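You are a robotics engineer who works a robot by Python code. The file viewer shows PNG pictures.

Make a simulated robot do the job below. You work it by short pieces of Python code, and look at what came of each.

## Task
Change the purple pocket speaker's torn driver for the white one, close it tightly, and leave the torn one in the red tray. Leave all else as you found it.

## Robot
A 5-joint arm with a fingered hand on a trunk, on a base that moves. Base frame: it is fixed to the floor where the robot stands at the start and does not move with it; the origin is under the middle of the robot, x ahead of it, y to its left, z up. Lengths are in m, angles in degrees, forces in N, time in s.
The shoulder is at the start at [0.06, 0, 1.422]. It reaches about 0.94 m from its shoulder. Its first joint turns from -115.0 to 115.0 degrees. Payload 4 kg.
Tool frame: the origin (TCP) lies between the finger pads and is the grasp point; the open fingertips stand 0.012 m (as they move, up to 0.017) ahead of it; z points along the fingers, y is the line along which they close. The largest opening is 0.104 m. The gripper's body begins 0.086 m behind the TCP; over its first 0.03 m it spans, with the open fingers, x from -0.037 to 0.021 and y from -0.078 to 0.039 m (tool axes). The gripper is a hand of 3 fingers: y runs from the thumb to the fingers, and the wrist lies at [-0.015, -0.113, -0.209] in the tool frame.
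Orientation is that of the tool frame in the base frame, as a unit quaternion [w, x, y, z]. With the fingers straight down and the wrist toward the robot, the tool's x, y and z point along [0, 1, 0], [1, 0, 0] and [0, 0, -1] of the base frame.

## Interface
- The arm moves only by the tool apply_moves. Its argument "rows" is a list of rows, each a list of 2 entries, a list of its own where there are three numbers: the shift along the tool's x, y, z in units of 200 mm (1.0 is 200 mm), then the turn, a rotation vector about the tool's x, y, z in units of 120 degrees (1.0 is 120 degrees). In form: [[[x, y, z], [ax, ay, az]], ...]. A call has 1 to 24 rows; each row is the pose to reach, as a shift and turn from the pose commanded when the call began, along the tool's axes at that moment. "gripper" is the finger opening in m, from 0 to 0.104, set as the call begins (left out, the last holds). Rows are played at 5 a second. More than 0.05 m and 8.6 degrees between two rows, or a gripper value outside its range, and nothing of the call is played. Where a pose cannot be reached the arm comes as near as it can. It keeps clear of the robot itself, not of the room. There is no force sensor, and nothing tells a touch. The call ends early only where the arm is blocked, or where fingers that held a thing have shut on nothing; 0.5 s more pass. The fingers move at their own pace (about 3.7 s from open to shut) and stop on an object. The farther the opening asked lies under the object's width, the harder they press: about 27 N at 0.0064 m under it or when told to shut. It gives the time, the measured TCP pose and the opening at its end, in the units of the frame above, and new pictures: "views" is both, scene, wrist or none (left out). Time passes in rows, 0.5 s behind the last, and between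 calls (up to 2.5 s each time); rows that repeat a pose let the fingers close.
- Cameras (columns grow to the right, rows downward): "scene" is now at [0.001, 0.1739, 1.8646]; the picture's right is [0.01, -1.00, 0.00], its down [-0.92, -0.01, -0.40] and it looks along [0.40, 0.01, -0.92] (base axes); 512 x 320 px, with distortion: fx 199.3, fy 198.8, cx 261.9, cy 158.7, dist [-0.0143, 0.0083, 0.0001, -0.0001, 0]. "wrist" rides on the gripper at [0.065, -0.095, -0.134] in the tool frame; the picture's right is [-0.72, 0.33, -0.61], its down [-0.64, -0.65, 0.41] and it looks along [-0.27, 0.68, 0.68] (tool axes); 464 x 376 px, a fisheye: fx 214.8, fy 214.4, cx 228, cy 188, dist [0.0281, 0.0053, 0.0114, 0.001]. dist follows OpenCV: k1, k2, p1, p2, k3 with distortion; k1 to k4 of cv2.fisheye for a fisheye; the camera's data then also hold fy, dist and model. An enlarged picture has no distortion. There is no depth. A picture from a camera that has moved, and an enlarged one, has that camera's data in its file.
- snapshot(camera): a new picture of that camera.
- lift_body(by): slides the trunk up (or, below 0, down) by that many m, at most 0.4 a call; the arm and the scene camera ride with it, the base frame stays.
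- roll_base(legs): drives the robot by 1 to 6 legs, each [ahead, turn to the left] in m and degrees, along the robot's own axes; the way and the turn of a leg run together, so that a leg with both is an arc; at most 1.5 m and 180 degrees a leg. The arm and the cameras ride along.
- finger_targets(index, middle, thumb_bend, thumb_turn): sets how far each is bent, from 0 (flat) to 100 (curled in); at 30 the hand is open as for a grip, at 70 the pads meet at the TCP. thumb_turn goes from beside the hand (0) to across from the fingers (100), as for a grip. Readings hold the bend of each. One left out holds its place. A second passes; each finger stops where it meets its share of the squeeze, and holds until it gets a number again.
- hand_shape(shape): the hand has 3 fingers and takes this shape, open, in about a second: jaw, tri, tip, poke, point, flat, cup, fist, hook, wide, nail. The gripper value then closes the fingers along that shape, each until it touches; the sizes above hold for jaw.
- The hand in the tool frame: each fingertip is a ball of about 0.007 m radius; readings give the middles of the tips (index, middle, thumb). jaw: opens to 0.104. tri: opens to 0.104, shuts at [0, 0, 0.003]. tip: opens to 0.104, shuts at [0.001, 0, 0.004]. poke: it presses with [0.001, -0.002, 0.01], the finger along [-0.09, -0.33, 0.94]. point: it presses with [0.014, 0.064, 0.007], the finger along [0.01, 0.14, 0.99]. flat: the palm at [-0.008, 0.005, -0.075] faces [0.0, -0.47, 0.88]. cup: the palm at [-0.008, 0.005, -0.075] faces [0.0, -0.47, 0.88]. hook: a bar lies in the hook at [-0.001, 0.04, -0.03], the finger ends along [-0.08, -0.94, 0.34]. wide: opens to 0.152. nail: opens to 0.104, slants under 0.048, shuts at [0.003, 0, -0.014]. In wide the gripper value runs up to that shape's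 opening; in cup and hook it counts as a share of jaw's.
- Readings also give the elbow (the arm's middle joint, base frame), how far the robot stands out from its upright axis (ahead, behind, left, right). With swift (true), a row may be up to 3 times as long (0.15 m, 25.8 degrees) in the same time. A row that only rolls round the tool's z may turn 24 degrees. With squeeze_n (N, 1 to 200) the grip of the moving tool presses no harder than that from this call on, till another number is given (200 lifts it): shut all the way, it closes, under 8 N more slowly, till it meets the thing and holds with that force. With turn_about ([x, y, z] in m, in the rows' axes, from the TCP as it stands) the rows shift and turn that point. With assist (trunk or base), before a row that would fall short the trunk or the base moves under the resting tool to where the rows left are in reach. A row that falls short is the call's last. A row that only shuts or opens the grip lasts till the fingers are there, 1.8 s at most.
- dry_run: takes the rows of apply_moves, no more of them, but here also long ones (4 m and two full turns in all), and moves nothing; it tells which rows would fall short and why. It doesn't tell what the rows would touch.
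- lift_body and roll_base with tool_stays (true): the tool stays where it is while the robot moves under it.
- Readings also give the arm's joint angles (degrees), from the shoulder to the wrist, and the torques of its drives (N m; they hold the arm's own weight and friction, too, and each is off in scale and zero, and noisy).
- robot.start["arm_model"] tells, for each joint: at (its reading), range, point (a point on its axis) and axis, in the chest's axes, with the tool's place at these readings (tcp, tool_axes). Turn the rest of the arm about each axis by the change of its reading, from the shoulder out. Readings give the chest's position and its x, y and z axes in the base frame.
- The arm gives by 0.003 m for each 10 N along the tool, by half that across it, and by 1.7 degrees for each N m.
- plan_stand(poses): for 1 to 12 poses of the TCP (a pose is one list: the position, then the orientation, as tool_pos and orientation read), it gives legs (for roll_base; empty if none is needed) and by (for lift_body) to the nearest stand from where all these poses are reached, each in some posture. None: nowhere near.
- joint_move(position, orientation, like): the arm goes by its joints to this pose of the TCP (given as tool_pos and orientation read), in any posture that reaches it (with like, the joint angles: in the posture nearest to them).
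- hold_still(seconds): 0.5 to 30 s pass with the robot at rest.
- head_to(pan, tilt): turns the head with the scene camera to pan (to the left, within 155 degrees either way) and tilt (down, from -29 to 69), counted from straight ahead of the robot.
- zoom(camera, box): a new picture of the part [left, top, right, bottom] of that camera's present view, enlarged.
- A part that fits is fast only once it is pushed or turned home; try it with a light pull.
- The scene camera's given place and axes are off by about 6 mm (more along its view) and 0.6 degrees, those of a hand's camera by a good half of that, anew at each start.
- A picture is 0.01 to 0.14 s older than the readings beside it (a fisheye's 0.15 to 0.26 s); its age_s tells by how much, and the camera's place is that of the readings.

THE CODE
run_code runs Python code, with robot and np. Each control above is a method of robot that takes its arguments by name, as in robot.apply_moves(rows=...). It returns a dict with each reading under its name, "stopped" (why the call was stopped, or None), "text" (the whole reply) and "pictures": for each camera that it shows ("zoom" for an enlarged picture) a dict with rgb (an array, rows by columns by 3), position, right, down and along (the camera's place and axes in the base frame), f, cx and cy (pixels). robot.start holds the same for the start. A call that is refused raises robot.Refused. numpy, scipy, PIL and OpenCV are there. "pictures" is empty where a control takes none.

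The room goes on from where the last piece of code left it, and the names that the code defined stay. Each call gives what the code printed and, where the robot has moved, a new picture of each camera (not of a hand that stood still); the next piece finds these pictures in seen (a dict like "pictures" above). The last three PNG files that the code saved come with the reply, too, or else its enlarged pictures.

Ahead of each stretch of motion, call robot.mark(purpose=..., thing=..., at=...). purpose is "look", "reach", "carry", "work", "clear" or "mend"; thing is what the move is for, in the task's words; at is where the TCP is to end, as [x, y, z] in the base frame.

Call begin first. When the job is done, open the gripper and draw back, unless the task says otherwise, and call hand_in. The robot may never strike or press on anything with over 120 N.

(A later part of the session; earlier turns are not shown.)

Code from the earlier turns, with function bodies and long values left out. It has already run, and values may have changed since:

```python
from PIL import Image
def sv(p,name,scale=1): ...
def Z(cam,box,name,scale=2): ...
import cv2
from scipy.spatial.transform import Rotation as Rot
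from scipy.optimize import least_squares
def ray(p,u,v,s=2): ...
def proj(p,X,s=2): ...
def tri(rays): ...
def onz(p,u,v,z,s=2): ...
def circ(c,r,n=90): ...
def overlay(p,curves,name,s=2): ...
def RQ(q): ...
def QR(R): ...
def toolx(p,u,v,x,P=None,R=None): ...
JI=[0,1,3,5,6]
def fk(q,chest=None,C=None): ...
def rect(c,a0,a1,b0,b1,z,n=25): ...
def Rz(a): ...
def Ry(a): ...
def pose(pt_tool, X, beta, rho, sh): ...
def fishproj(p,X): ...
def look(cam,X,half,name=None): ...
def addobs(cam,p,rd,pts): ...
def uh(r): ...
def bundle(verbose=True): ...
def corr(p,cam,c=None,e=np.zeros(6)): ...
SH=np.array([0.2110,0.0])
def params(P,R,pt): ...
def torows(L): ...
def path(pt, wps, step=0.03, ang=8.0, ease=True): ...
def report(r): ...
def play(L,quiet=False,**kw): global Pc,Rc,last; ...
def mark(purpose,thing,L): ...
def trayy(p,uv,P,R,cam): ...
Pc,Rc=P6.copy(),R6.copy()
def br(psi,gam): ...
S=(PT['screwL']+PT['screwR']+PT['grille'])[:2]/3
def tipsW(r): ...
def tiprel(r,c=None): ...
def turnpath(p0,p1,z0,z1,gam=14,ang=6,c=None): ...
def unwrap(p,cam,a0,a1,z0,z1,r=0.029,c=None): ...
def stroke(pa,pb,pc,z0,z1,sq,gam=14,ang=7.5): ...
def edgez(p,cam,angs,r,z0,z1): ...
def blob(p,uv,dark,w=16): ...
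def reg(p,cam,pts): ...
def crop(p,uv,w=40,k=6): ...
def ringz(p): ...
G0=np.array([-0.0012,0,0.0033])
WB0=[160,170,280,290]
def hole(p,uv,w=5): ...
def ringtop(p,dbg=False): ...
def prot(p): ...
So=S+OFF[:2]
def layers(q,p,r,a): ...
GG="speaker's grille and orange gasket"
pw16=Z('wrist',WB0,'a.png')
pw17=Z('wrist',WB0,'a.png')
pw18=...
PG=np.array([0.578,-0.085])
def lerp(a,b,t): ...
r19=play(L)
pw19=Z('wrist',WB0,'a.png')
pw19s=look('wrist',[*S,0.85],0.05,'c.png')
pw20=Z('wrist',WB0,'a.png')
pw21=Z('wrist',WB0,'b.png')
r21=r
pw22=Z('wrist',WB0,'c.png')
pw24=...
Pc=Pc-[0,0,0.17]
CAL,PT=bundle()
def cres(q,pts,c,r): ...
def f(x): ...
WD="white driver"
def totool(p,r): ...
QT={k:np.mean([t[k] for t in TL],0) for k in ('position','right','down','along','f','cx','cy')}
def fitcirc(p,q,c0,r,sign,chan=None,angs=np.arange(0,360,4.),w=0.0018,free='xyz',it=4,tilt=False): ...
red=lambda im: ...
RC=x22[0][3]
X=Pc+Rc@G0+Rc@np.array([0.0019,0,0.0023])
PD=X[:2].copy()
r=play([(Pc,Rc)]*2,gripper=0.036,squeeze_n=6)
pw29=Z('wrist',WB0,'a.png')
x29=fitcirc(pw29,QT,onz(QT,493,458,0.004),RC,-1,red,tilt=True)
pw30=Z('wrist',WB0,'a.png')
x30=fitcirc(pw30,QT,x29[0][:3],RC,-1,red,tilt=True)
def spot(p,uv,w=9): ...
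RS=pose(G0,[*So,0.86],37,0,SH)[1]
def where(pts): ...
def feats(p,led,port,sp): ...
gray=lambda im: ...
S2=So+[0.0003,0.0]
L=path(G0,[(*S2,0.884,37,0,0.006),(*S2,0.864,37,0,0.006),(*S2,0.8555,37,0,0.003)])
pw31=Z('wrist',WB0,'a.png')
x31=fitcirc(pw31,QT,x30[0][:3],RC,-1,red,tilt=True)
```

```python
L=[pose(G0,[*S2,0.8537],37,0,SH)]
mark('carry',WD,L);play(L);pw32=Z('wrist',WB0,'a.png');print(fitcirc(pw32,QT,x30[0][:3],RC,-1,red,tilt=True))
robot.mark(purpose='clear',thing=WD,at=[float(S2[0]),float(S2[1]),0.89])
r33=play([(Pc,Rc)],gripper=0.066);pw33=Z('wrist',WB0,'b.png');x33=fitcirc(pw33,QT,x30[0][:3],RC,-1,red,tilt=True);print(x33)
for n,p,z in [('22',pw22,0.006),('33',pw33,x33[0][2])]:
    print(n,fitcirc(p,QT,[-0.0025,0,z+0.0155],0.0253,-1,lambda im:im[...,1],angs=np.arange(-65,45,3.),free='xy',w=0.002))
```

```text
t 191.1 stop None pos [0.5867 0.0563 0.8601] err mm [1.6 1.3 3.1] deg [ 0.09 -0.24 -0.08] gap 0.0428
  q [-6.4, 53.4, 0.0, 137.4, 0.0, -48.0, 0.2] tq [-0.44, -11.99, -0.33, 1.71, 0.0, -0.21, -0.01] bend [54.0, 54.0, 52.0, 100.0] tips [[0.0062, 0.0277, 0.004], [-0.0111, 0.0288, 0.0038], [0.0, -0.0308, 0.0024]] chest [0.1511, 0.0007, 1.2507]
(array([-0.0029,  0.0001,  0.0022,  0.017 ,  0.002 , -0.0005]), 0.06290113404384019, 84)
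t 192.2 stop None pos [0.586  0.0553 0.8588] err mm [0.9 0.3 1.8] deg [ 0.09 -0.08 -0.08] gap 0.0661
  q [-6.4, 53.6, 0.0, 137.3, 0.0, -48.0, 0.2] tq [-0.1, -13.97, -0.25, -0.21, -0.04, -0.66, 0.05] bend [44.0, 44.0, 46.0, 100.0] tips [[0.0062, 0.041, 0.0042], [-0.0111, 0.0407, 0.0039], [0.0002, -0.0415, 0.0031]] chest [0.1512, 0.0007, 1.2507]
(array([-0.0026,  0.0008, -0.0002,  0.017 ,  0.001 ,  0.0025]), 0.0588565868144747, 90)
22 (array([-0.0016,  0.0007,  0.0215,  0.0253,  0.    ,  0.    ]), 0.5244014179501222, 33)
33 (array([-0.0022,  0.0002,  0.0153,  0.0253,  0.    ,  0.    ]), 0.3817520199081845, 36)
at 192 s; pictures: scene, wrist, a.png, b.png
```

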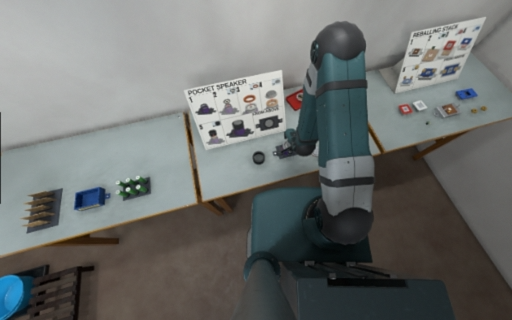

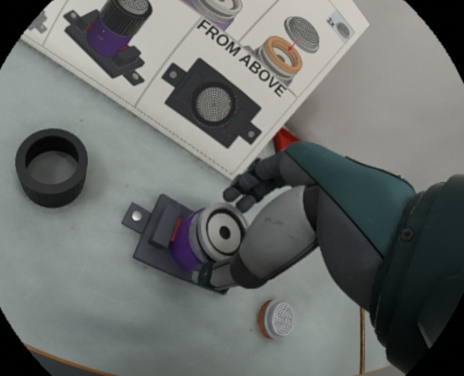

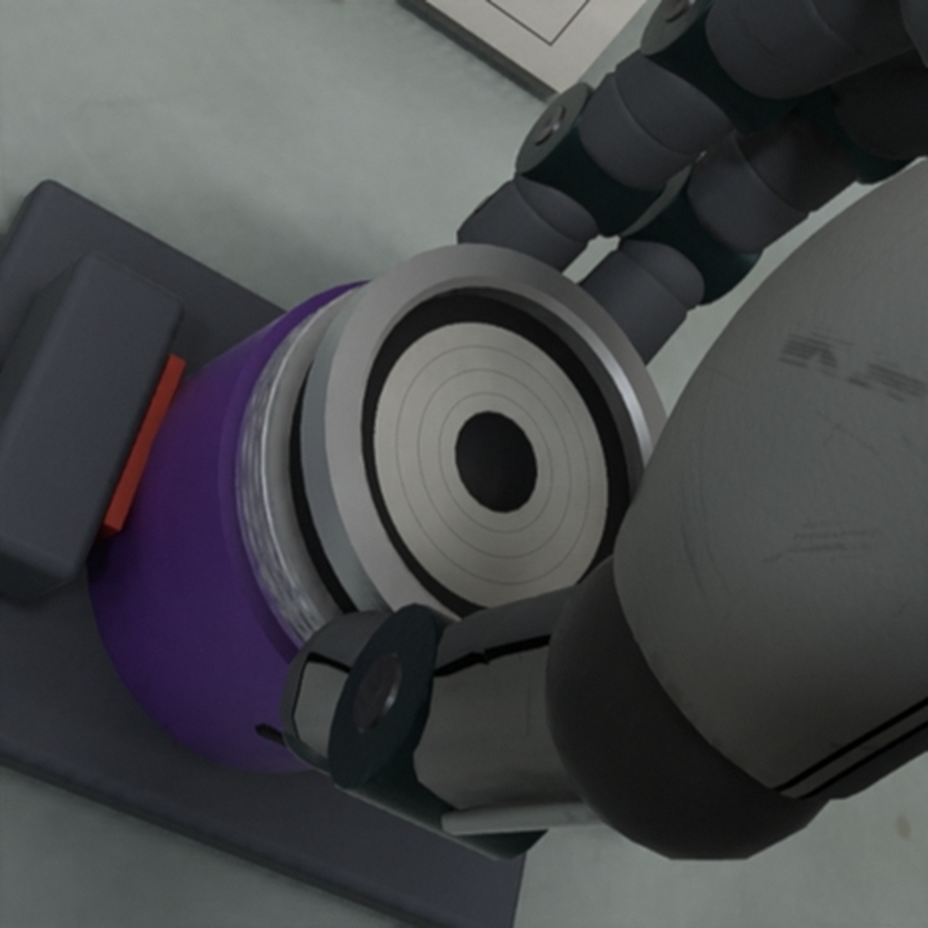

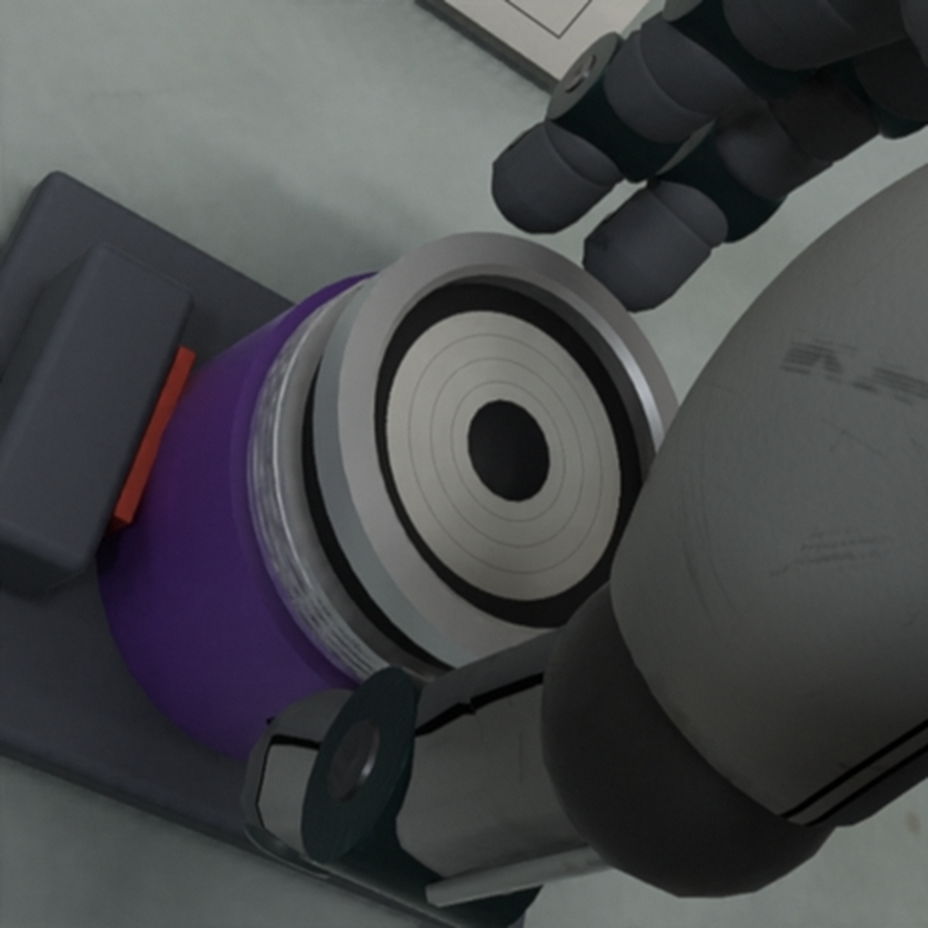

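```python
def holes(p):
    im=np.asarray(p['rgb']).astype(float).mean(2);g=cv2.GaussianBlur(im,(0,0),0.8);bg=cv2.morphologyEx(g,cv2.MORPH_CLOSE,np.ones((11,11)))
    m=((bg-g>0.4*bg)&(bg>55)).astype(np.uint8);n,lab,stt,cen=cv2.connectedComponentsWithStats(m)
    return (np.array([cen[i] for i in range(1,n) if 15<stt[i,4]<80 and stt[i,2]<10 and stt[i,3]<12])+0.5)*2-0.5
def grille(p,uv,r=None,q=None,z0=-0.009):
    q=QT if q is None else q
    h=holes(p);c=h[np.argmin(np.linalg.norm(h-uv,axis=1))];C=onz(q,*c,z0);X=np.array([onz(q,*k,z0) for k in h]);d=np.linalg.norm(X-C,axis=1)
    o=h[(d>0.0168)&(d<0.0200)]
    def f(x):
        rr=x[2] if r is None else r;cz=z0 if r is None else x[2];nrm=np.array([-x[3],-x[4],1]);cc=np.array([x[0],x[1],cz]);out=[]
        for k in np.r_[o,[c]]:
            a,b=ray(q,*k);out.append(a+b*((cc-a)@nrm)/(b@nrm)-cc)
        out=np.array(out);return np.r_[np.linalg.norm(out[:-1],axis=1)-rr,out[-1,:2]]*1000
    s=least_squares(f,[C[0],C[1],0.018 if r is None else z0,0,0],loss='cauchy',f_scale=0.1,x_scale=0.001);return s.x,len(o),float(np.median(np.abs(s.fun)))
g16=grille(pw16,(552,423));print(g16);RH=g16[0][2]
for n,p,uv in [('17',pw17,(557,426)),('19',pw19,(555,427)),('20',pw20,(562,428)),('21',pw21,(546,441))]: print(n,grille(p,uv,RH))
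PG2=PG+[0.0003,-0.0003]
L=path(G0,[(*S2,0.88,37,0,0.012),(*lerp(S2,PG2,0.12),0.892,37,0,0.02),(*lerp(S2,PG2,0.45),0.89,37,0,0.03),(*lerp(S2,PG2,0.85),0.862,37,0,0.03),(*PG2,0.835,37,0,0.022),(*PG2,0.812,37,0,0.009)])
mark('reach',GG,L);r34=play(L)
pw34=Z('wrist',WB0,'a.png');ps34=look('scene',[*S,0.86],0.05,'b.png');pw34s=Z('wrist',[10,50,160,200],'c.png')
```

```text
(array([-0.0018,  0.0012,  0.0182, -0.0005,  0.0024]), 27, 0.014047175185650379)
17 (array([-0.0022,  0.0004, -0.0102, -0.0033,  0.0009]), 24, 0.012332997977019047)
19 (array([-0.0021,  0.0003, -0.0103,  0.0212, -0.0012]), 25, 0.011582449955509916)
20 (array([-0.0026,  0.0003, -0.0105, -0.0328,  0.0039]), 24, 0.01655380473607887)
21 (array([-0.0027, -0.0004, -0.0077, -0.0027,  0.0006]), 26, 0.012125987497427562)
t 194.9 stop None pos [ 0.579  -0.0844  0.8175] err mm [ 0.4 -0.3  2.2] deg [-0.05  0.25  0.32] gap 0.0662
  q [14.9, 61.7, 0.0, 132.7, 0.0, -51.2, -0.2] tq [0.07, -14.45, -0.38, 0.4, 0.02, -0.73, 0.02] bend [44.0, 44.0, 46.0, 100.0] tips [[0.0062, 0.041, 0.0042], [-0.0111, 0.0407, 0.0039], [0.0002, -0.0415, 0.0031]] chest [0.1512, 0.0008, 1.2507]
at 195 s; pictures: scene, wrist, a.png, b.png, c.png
```

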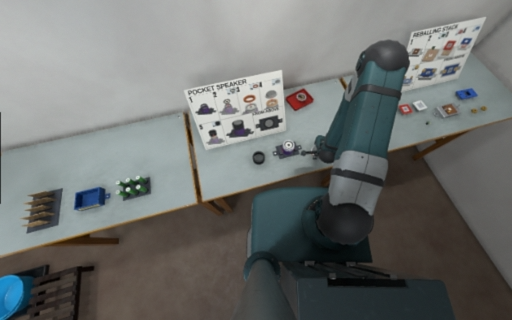

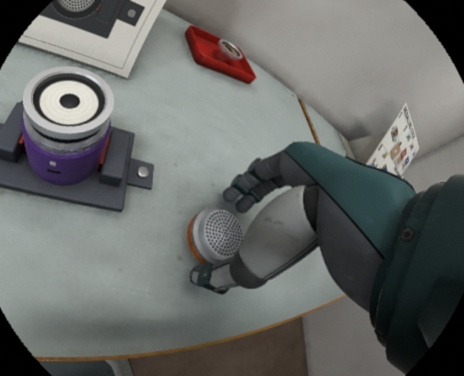

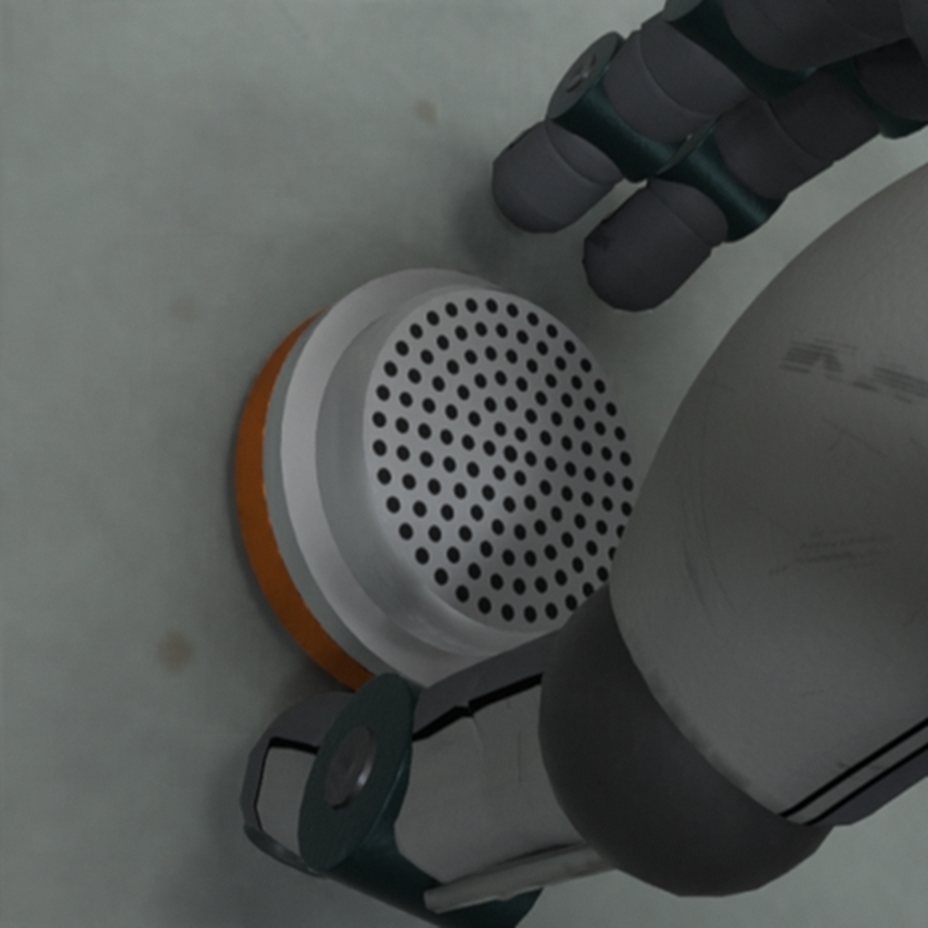

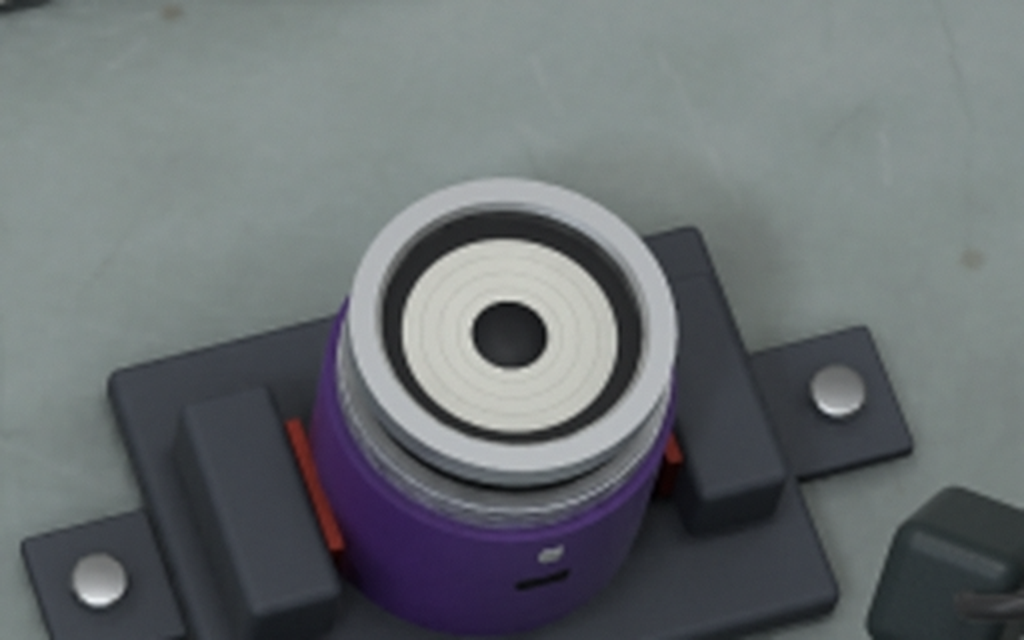

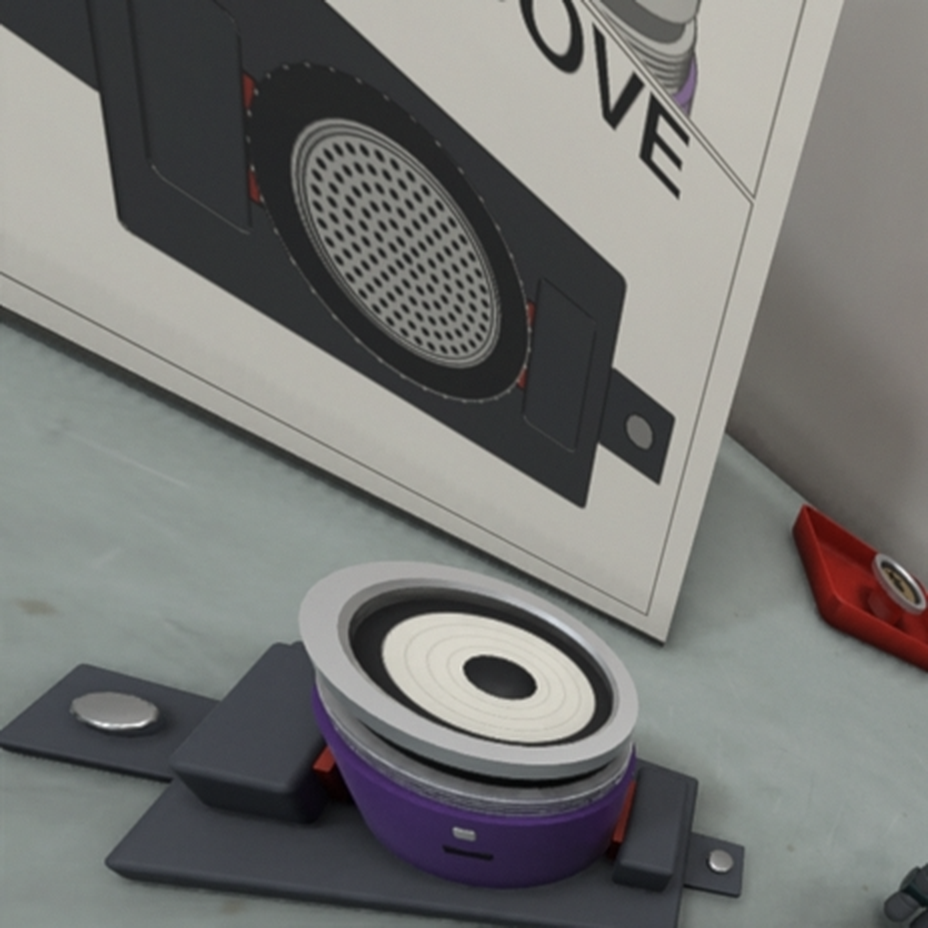

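```python
g34=grille(pw34,(509,453),RH,z0=-0.002);print(g34)
d=g34[0][:3]-np.array([-0.0025,0.0,-0.0080]);print(d)
assert np.abs(d[:2]).max()<0.003 and 0.003<d[2]<0.008
X=Pc+Rc@G0+Rc@d;PG2=X[:2].copy();ZP=X[2];print(X)
L=path(G0,[(*X,37,0,0.004)])
mark('reach',GG,L);play(L);pw35=Z('wrist',WB0,'a.png');print(grille(pw35,proj(QT,[-0.0025,0,-0.008])[0],RH))
L=path(G0,[(*PG2,ZP+0.016,37,0,0.005)])
mark('carry',GG,L)
r=play([(Pc,Rc)]*2,gripper=0.036,squeeze_n=6);pw36=Z('wrist',WB0,'b.png')
if 0.04<r['finger_gap']<0.05:
    r37=play(L);pw37=Z('wrist',WB0,'c.png')
```

```text
(array([-0.0033,  0.0009,  0.0005, -0.0042, -0.0015]), 34, 0.021224265276403517)
[-0.0008  0.0009  0.0085]
Traceback (most recent call last):
  File "code60", line 3, in <module>
    assert np.abs(d[:2]).max()<0.003 and 0.003<d[2]<0.008
           ^^^^^^^^^^^^^^^^^^^^^^^^^^^^^^^^^^^^^^^^^^^^^^
AssertionError
at 195 s; pictures: none, as the robot has not moved
```

```python
zt=0.0119
A_=[onz(QT,*spot(pw21,uv,14),zt) for uv in [(450,91),(203,648),(205,291)]]
h21=holes(pw21);h34=holes(pw34)
near=lambda h,uv:h[np.argmin(np.linalg.norm(h-uv,axis=1))]
A_.append(onz(QT,*near(h21,(546,441)),-0.0077))
B_=[spot(pw34,uv,14) for uv in [(425,110),(176,651),(183,309)]]+[near(h34,(509,453))]
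s=least_squares(lambda t:(proj(QT,np.array(A_)+t)-B_).ravel(),np.zeros(3),x_scale=0.001);print(s.x,s.fun)
print(pw34['f'],pw34['cx'],pw34['cy'],pw21['f'],pw21['cx'])
for r in (r19,r21,r34):
    q=np.array(r['joint angles'])[JI];print(fk(q,r['chest position'],np.array(r['chest axes']).T)[0],r['tool_pos'])
for p,r,pts in [(pw19s,r19,{'screwL':(96,744),'screwR':(773,914),'led':(488,883),'port':(493,905)}),(pw34s,r34,{'screwL':(114,708),'screwR':(720,860),'led':(464,833),'port':(468,853)})]:
    q,s=reg(p,'wrist',pts);print(np.array(r['tool_pos'])+s.x[:3],s.cost)
```

```text
[-0.      0.0011  0.0076] [ 4.6288  4.8394 -0.652   1.0966 -2.4731 -2.4264 -0.6174 -2.7338]
752.3 264.3 65.7 752.3 264.3
[ 0.5788 -0.0841  0.8115] [0.5789, -0.0849, 0.8127]
[ 0.5793 -0.0849  0.8104] [0.5805, -0.0836, 0.8115]
[ 0.5793 -0.0826  0.8143] [0.579, -0.0844, 0.8175]
[ 0.5789 -0.0831  0.8127] 5.9920869411493545
[ 0.5781 -0.084   0.8191] 5.279285923527897
at 195 s; pictures: none, as the robot has not moved
```

```python
p=Z('wrist',WB0,'a.png');h=holes(p)
print(grille(p,(509,453),RH,z0=-0.002),p['position'],pw34['position'],p.get('age_s'))
```

```text
(array([-0.0033,  0.0009,  0.0005, -0.0041, -0.0013]), 34, 0.02300861608251284) [0.5045 0.0038 0.9509] [0.5045 0.0038 0.9509] 0.24
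at 195 s; pictures: a.png
```

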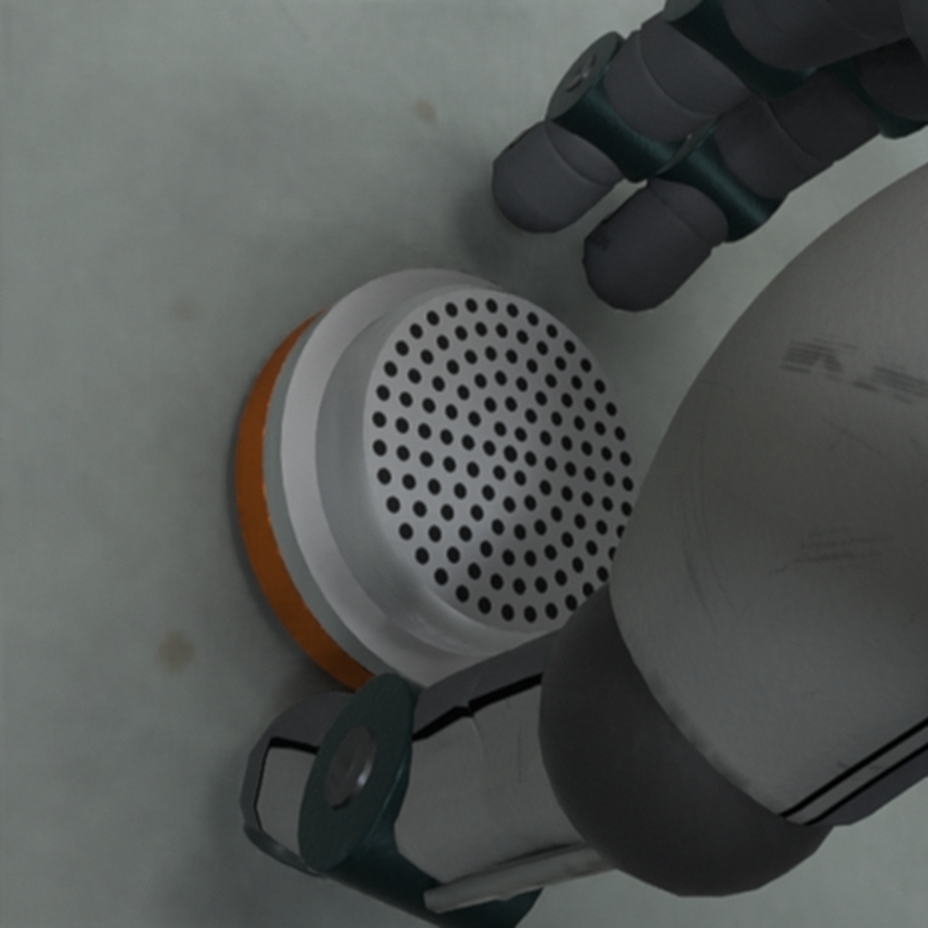

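```python
X=Pc+Rc@G0+Rc@np.array([-0.0005,0.0006,0.005]);PG2=X[:2].copy();ZP=X[2];print(X)
L=path(G0,[(*X,37,0,0.004)]);L.append(L[-1])
mark('reach',GG,L);r35=play(L);pw35=Z('wrist',WB0,'a.png')
def grille2(p,z0):
    h=holes(p);uv=proj(QT,[-0.0025,0,z0])[0];best=None
    for c in h[np.linalg.norm(h-uv,axis=1)<40]:
        try: g=grille(p,c,RH,z0=z0)
        except Exception: continue
        if g[1]>=20 and (best is None or g[2]<best[2]): best=g
    return best
print(grille2(pw35,-0.007))
```

```text
[ 0.5787 -0.0859  0.807 ]
t 195.8 stop None pos [ 0.5808 -0.0831  0.8118] err mm [1.7 1.7 1.5] deg [-0.14  0.18  0.47] gap 0.0662
  q [14.9, 62.6, 0.0, 131.9, 0.0, -51.5, -0.2] tq [0.29, -13.46, -0.24, 0.95, -0.07, -0.57, -0.03] bend [44.0, 44.0, 46.0, 100.0] tips [[0.0065, 0.0398, 0.0031], [-0.011, 0.0402, 0.0033], [0.0002, -0.0415, 0.0031]] chest [0.1509, 0.0007, 1.2507]
(array([-0.0036, -0.0005, -0.0073, -0.0029,  0.0014]), 26, 0.013125152853224117)
at 196 s; pictures: scene, wrist, a.png
```

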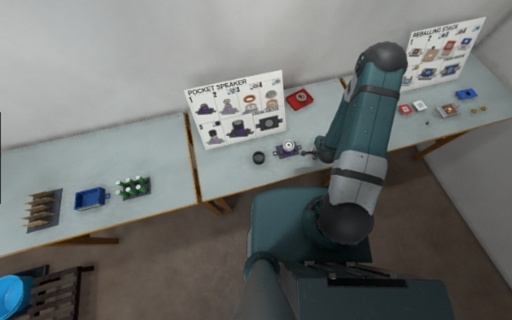

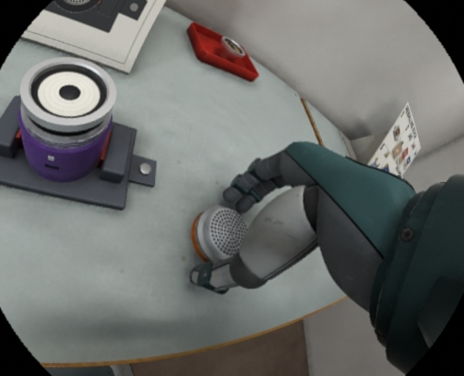

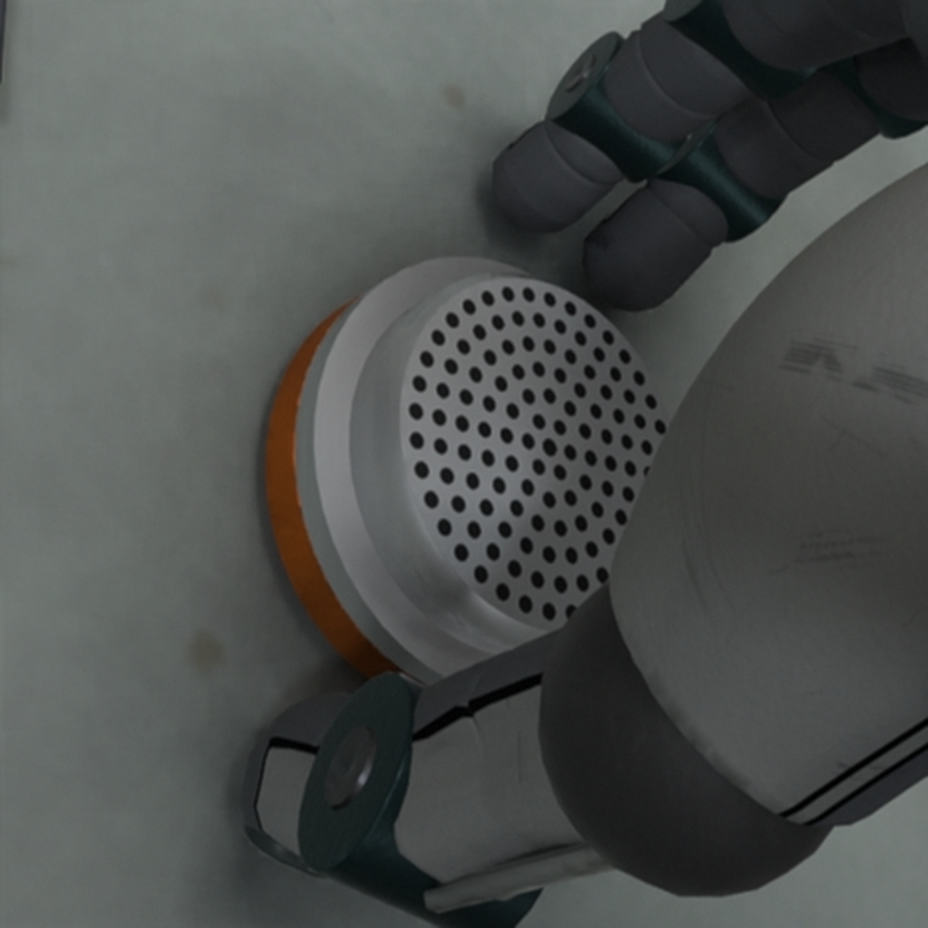

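```python
L=path(G0,[(*PG2,ZP+0.012,37,0,0.005)])
mark('carry',GG,L)
r=play([(Pc,Rc)]*2,gripper=0.036,squeeze_n=6);pw36=Z('wrist',WB0,'b.png');print(grille2(pw36,-0.008))
if 0.04<r['finger_gap']<0.047:
    r37=play(L);pw37=Z('wrist',WB0,'c.png');print(grille2(pw37,-0.008))
```

```text
t 197.1 stop None pos [ 0.5809 -0.0831  0.8119] err mm [1.8 1.7 1.6] deg [-0.14  0.18  0.4 ] gap 0.0445
  q [14.9, 62.6, 0.0, 131.9, 0.0, -51.5, -0.2] tq [0.11, -13.24, -0.26, 1.74, 0.03, -0.31, -0.02] bend [53.0, 52.0, 53.0, 100.0] tips [[0.0056, 0.0299, 0.0038], [-0.0113, 0.0299, 0.004], [0.0, -0.0291, 0.0036]] chest [0.1512, 0.0006, 1.2507]
(array([-0.0037,  0.0027, -0.0093, -0.0099, -0.0415]), 24, 0.020048683192528532)
t 198.2 stop None pos [ 0.5803 -0.0858  0.8234] err mm [ 1.2 -1.   1.1] deg [-0.14  0.18  0.4 ] gap 0.0449
  q [15.0, 60.4, 0.0, 133.4, 0.0, -50.6, -0.2] tq [-0.23, -14.01, -0.08, 0.45, 0.01, -0.58, 0.01] bend [53.0, 52.0, 53.0, 100.0] tips [[0.0055, 0.029, 0.0036], [-0.0113, 0.0299, 0.004], [0.0005, -0.03, 0.0037]] chest [0.1512, 0.0006, 1.2507]
(array([-0.0039,  0.0016, -0.0094, -0.0406, -0.0542]), 23, 0.021291847753190235)
at 198 s; pictures: scene, wrist, b.png, c.png
```

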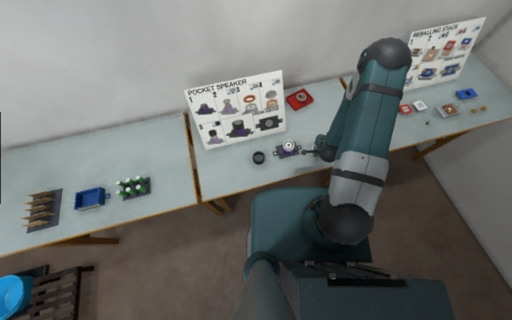

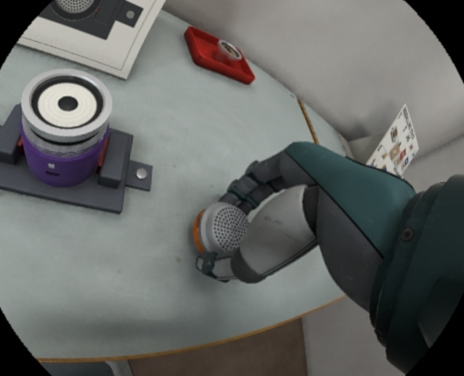

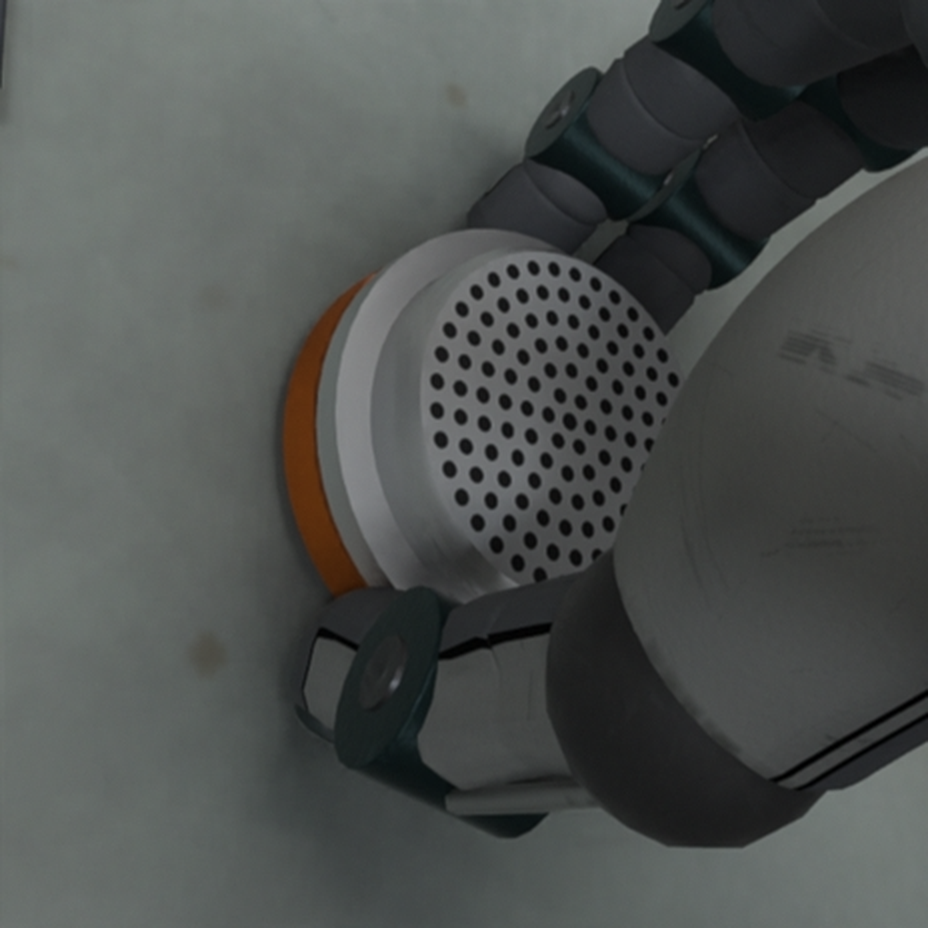

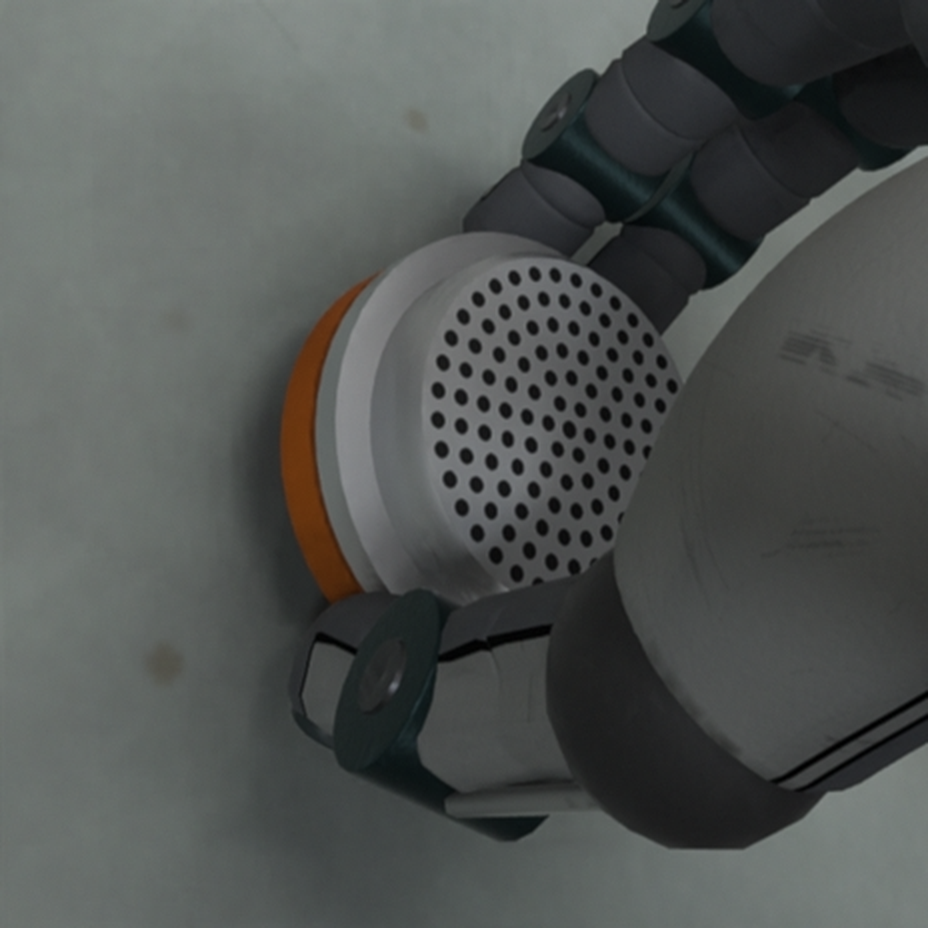

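```python
S3=S2+[-0.0002,0.0006]
L=path(G0,[(*PG2,0.84,37,0,0.014),(*lerp(PG2,S3,0.15),0.868,37,0,0.025),(*lerp(PG2,S3,0.5),0.892,37,0,0.028),(*lerp(PG2,S3,0.93),0.893,37,0,0.025),(*S3,0.884,37,0,0.012),(*S3,0.8745,37,0,0.004)])
mark('carry',GG,L);r38=play(L);pw38=Z('wrist',WB0,'a.png');g38=grille2(pw38,-0.009);print(g38)
org=lambda im:im[...,0]-im[...,2]
AG=np.arange(-62,30,2.)
print('gasket16',fitcirc(pw16,QT,[-0.002,0.001,0.0088],0.0255,-1,org,angs=AG,free='xyr'))
print('gasket38',fitcirc(pw38,QT,[-0.003,0.001,0.0088],0.0255,-1,org,angs=AG,free='xyr'))
```

```text
t 201.0 stop None pos [0.5859 0.0555 0.88  ] err mm [ 1.  -0.1  2.2] deg [-0.08  0.07  0.15] gap 0.0449
  q [-6.4, 49.0, 0.0, 139.3, 0.0, -45.2, 0.0] tq [0.08, -12.99, -0.05, -0.77, 0.04, -0.69, 0.02] bend [53.0, 53.0, 53.0, 100.0] tips [[0.0061, 0.0292, 0.0031], [-0.0113, 0.0299, 0.004], [0.0005, -0.03, 0.0037]] chest [0.1511, 0.0007, 1.2507]
(array([-0.0039,  0.0016, -0.0094, -0.0403, -0.0538]), 23, 0.008451376666673144)
gasket16 (array([-0.0018,  0.0006,  0.0088,  0.0257,  0.    ,  0.    ]), 0.07637147634745384, 42)
gasket38 (array([-0.0035,  0.0014,  0.0088,  0.0263,  0.    ,  0.    ]), 0.1508214483397204, 46)
at 201 s; pictures: scene, wrist, a.png
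```

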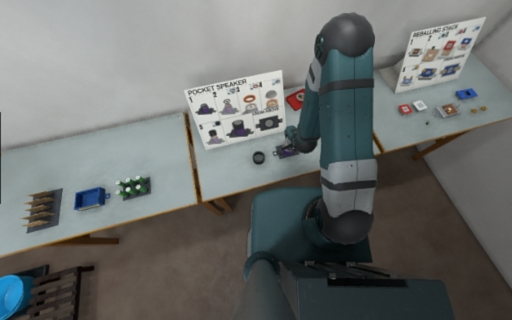

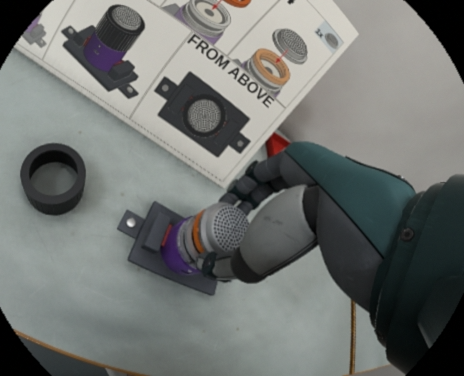

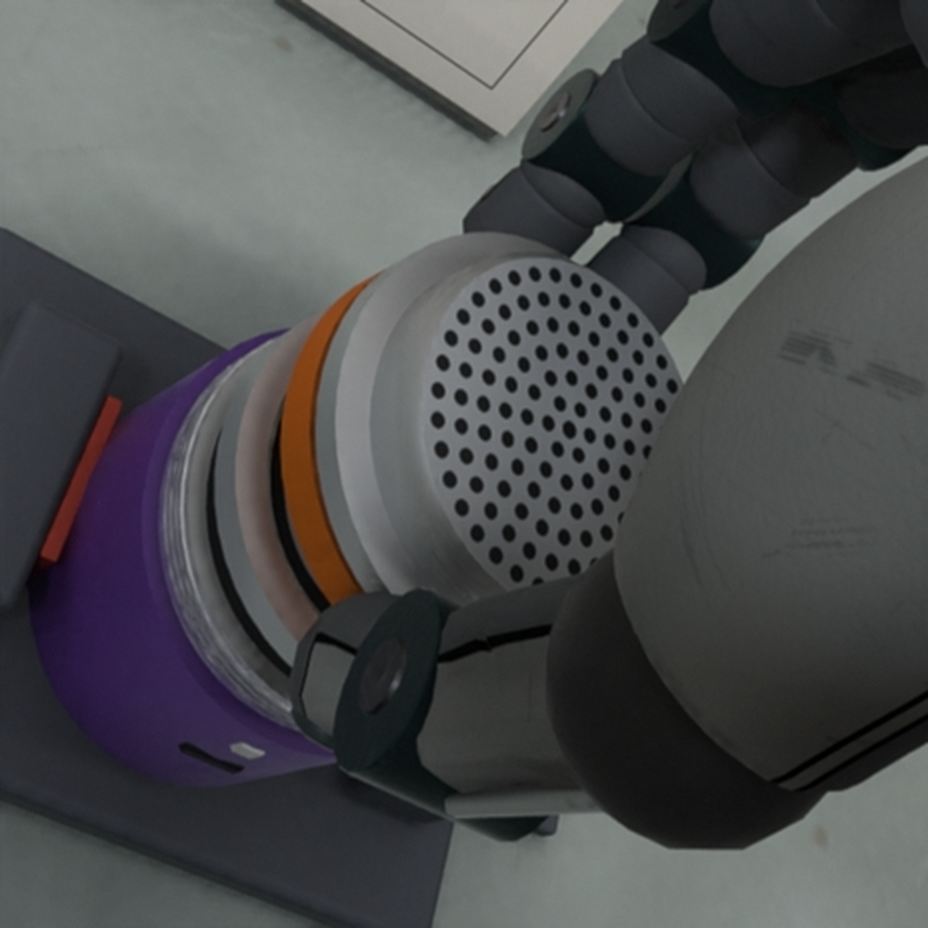

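```python
S3=S2+[-0.0006,0.0003]
L=path(G0,[(*S3,0.8655,37,0,0.003)])
mark('carry',GG,L);r39=play(L);pw39=Z('wrist',WB0,'a.png');print(grille2(pw39,-0.009))
```

```text
t 202.5 stop None pos [0.586  0.0565 0.8716] err mm [1.5 1.2 2.8] deg [-0.08  0.07  0.19] gap 0.045
  q [-6.3, 50.9, 0.0, 138.5, 0.0, -46.3, 0.0] tq [-0.26, -13.1, -0.09, 0.09, -0.01, -0.5, 0.01] bend [53.0, 53.0, 53.0, 100.0] tips [[0.0061, 0.0292, 0.0031], [-0.0113, 0.0299, 0.004], [0.0005, -0.03, 0.0037]] chest [0.151, 0.0007, 1.2507]
(array([-0.0034,  0.0016, -0.0103, -0.0007, -0.0411]), 24, 0.01763555636252398)
at 202 s; pictures: scene, wrist, a.png
```

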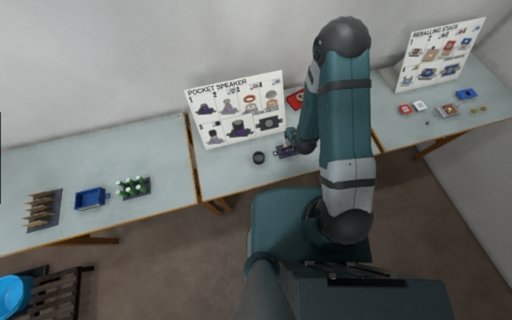

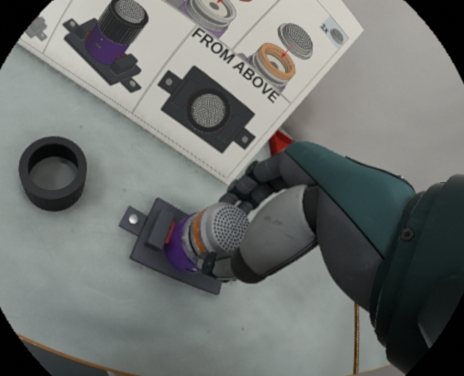

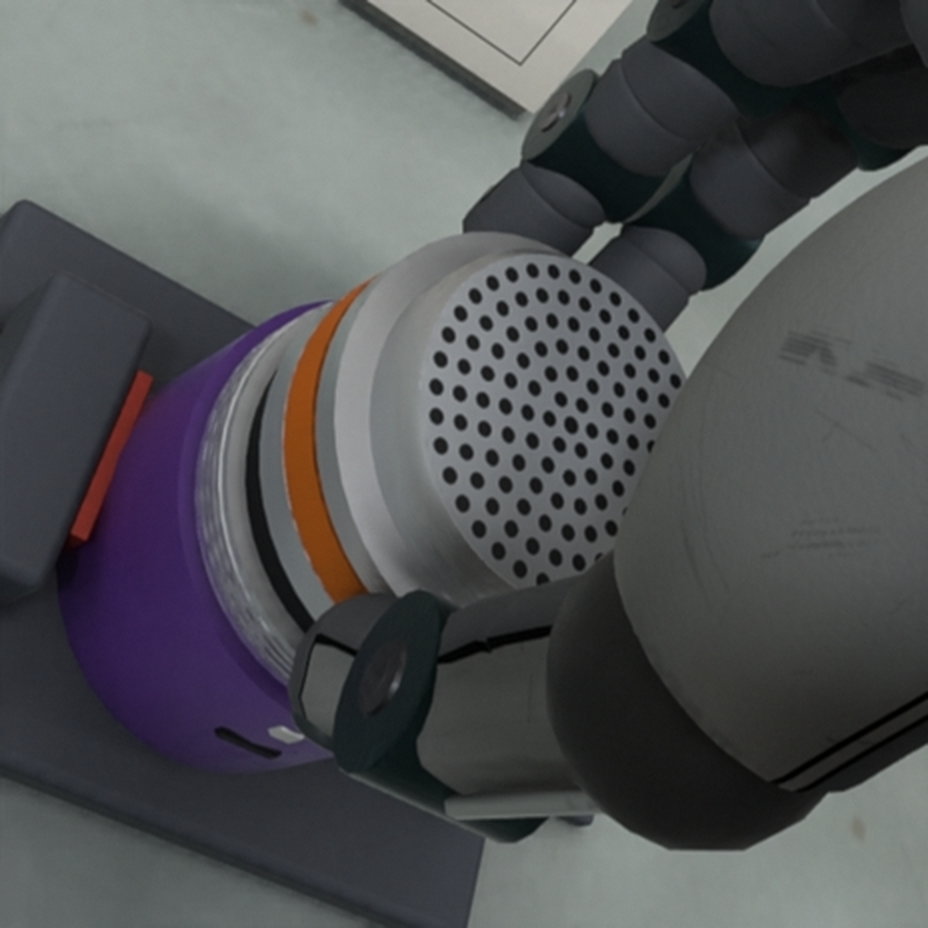

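```python
robot.mark(purpose='clear',thing=GG,at=[float(S3[0]),float(S3[1]),0.9])
r40=play([(Pc,Rc)],gripper=0.072);pw40=Z('wrist',WB0,'a.png');g40=grille2(pw40,-0.009);print(g40)
print('gasket',fitcirc(pw40,QT,[-0.003,0.001,g40[0][2]+0.0178],0.0257,-1,org,angs=AG,free='xy'))
for n,p,z in [('16',pw16,-0.009),('40',pw40,g40[0][2])]:
    print(n,'neck foot',fitcirc(p,QT,[-0.0025,0,z+0.036],0.0253,1,lambda im:im[...,2]-1.5*im[...,1],angs=np.arange(-62,30,2.),free='xy',w=0.002))
Image.fromarray(np.hstack([pw16['rgb'],pw40['rgb']]).astype(np.uint8)).resize((1392,696),Image.LANCZOS).save('b.png')
```

```text
t 203.7 stop None pos [0.5861 0.0558 0.8702] err mm [1.6 0.5 1.4] deg [-0.08  0.07  0.19] gap 0.0703
  q [-6.4, 51.1, 0.0, 138.5, 0.0, -46.4, 0.0] tq [-0.26, -13.6, -0.45, -0.39, -0.01, -0.64, 0.02] bend [42.0, 43.0, 43.0, 99.0] tips [[0.0062, 0.0425, 0.0041], [-0.0109, 0.0429, 0.0043], [0.0, -0.044, 0.0026]] chest [0.1512, 0.0007, 1.2507]
(array([-0.0037,  0.0022, -0.0101, -0.0026,  0.0013]), 26, 0.018584681926499952)
gasket (array([-0.0032,  0.0014,  0.0077,  0.0257,  0.    ,  0.    ]), 0.08037691845398462, 46)
16 neck foot (array([-0.0009,  0.0007,  0.027 ,  0.0253,  0.    ,  0.    ]), 0.27746541165277094, 46)
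40 neck foot (array([-0.0018,  0.0009,  0.0259,  0.0253,  0.    ,  0.    ]), 0.2896932521327754, 46)
at 204 s; pictures: scene, wrist, a.png, b.png
```

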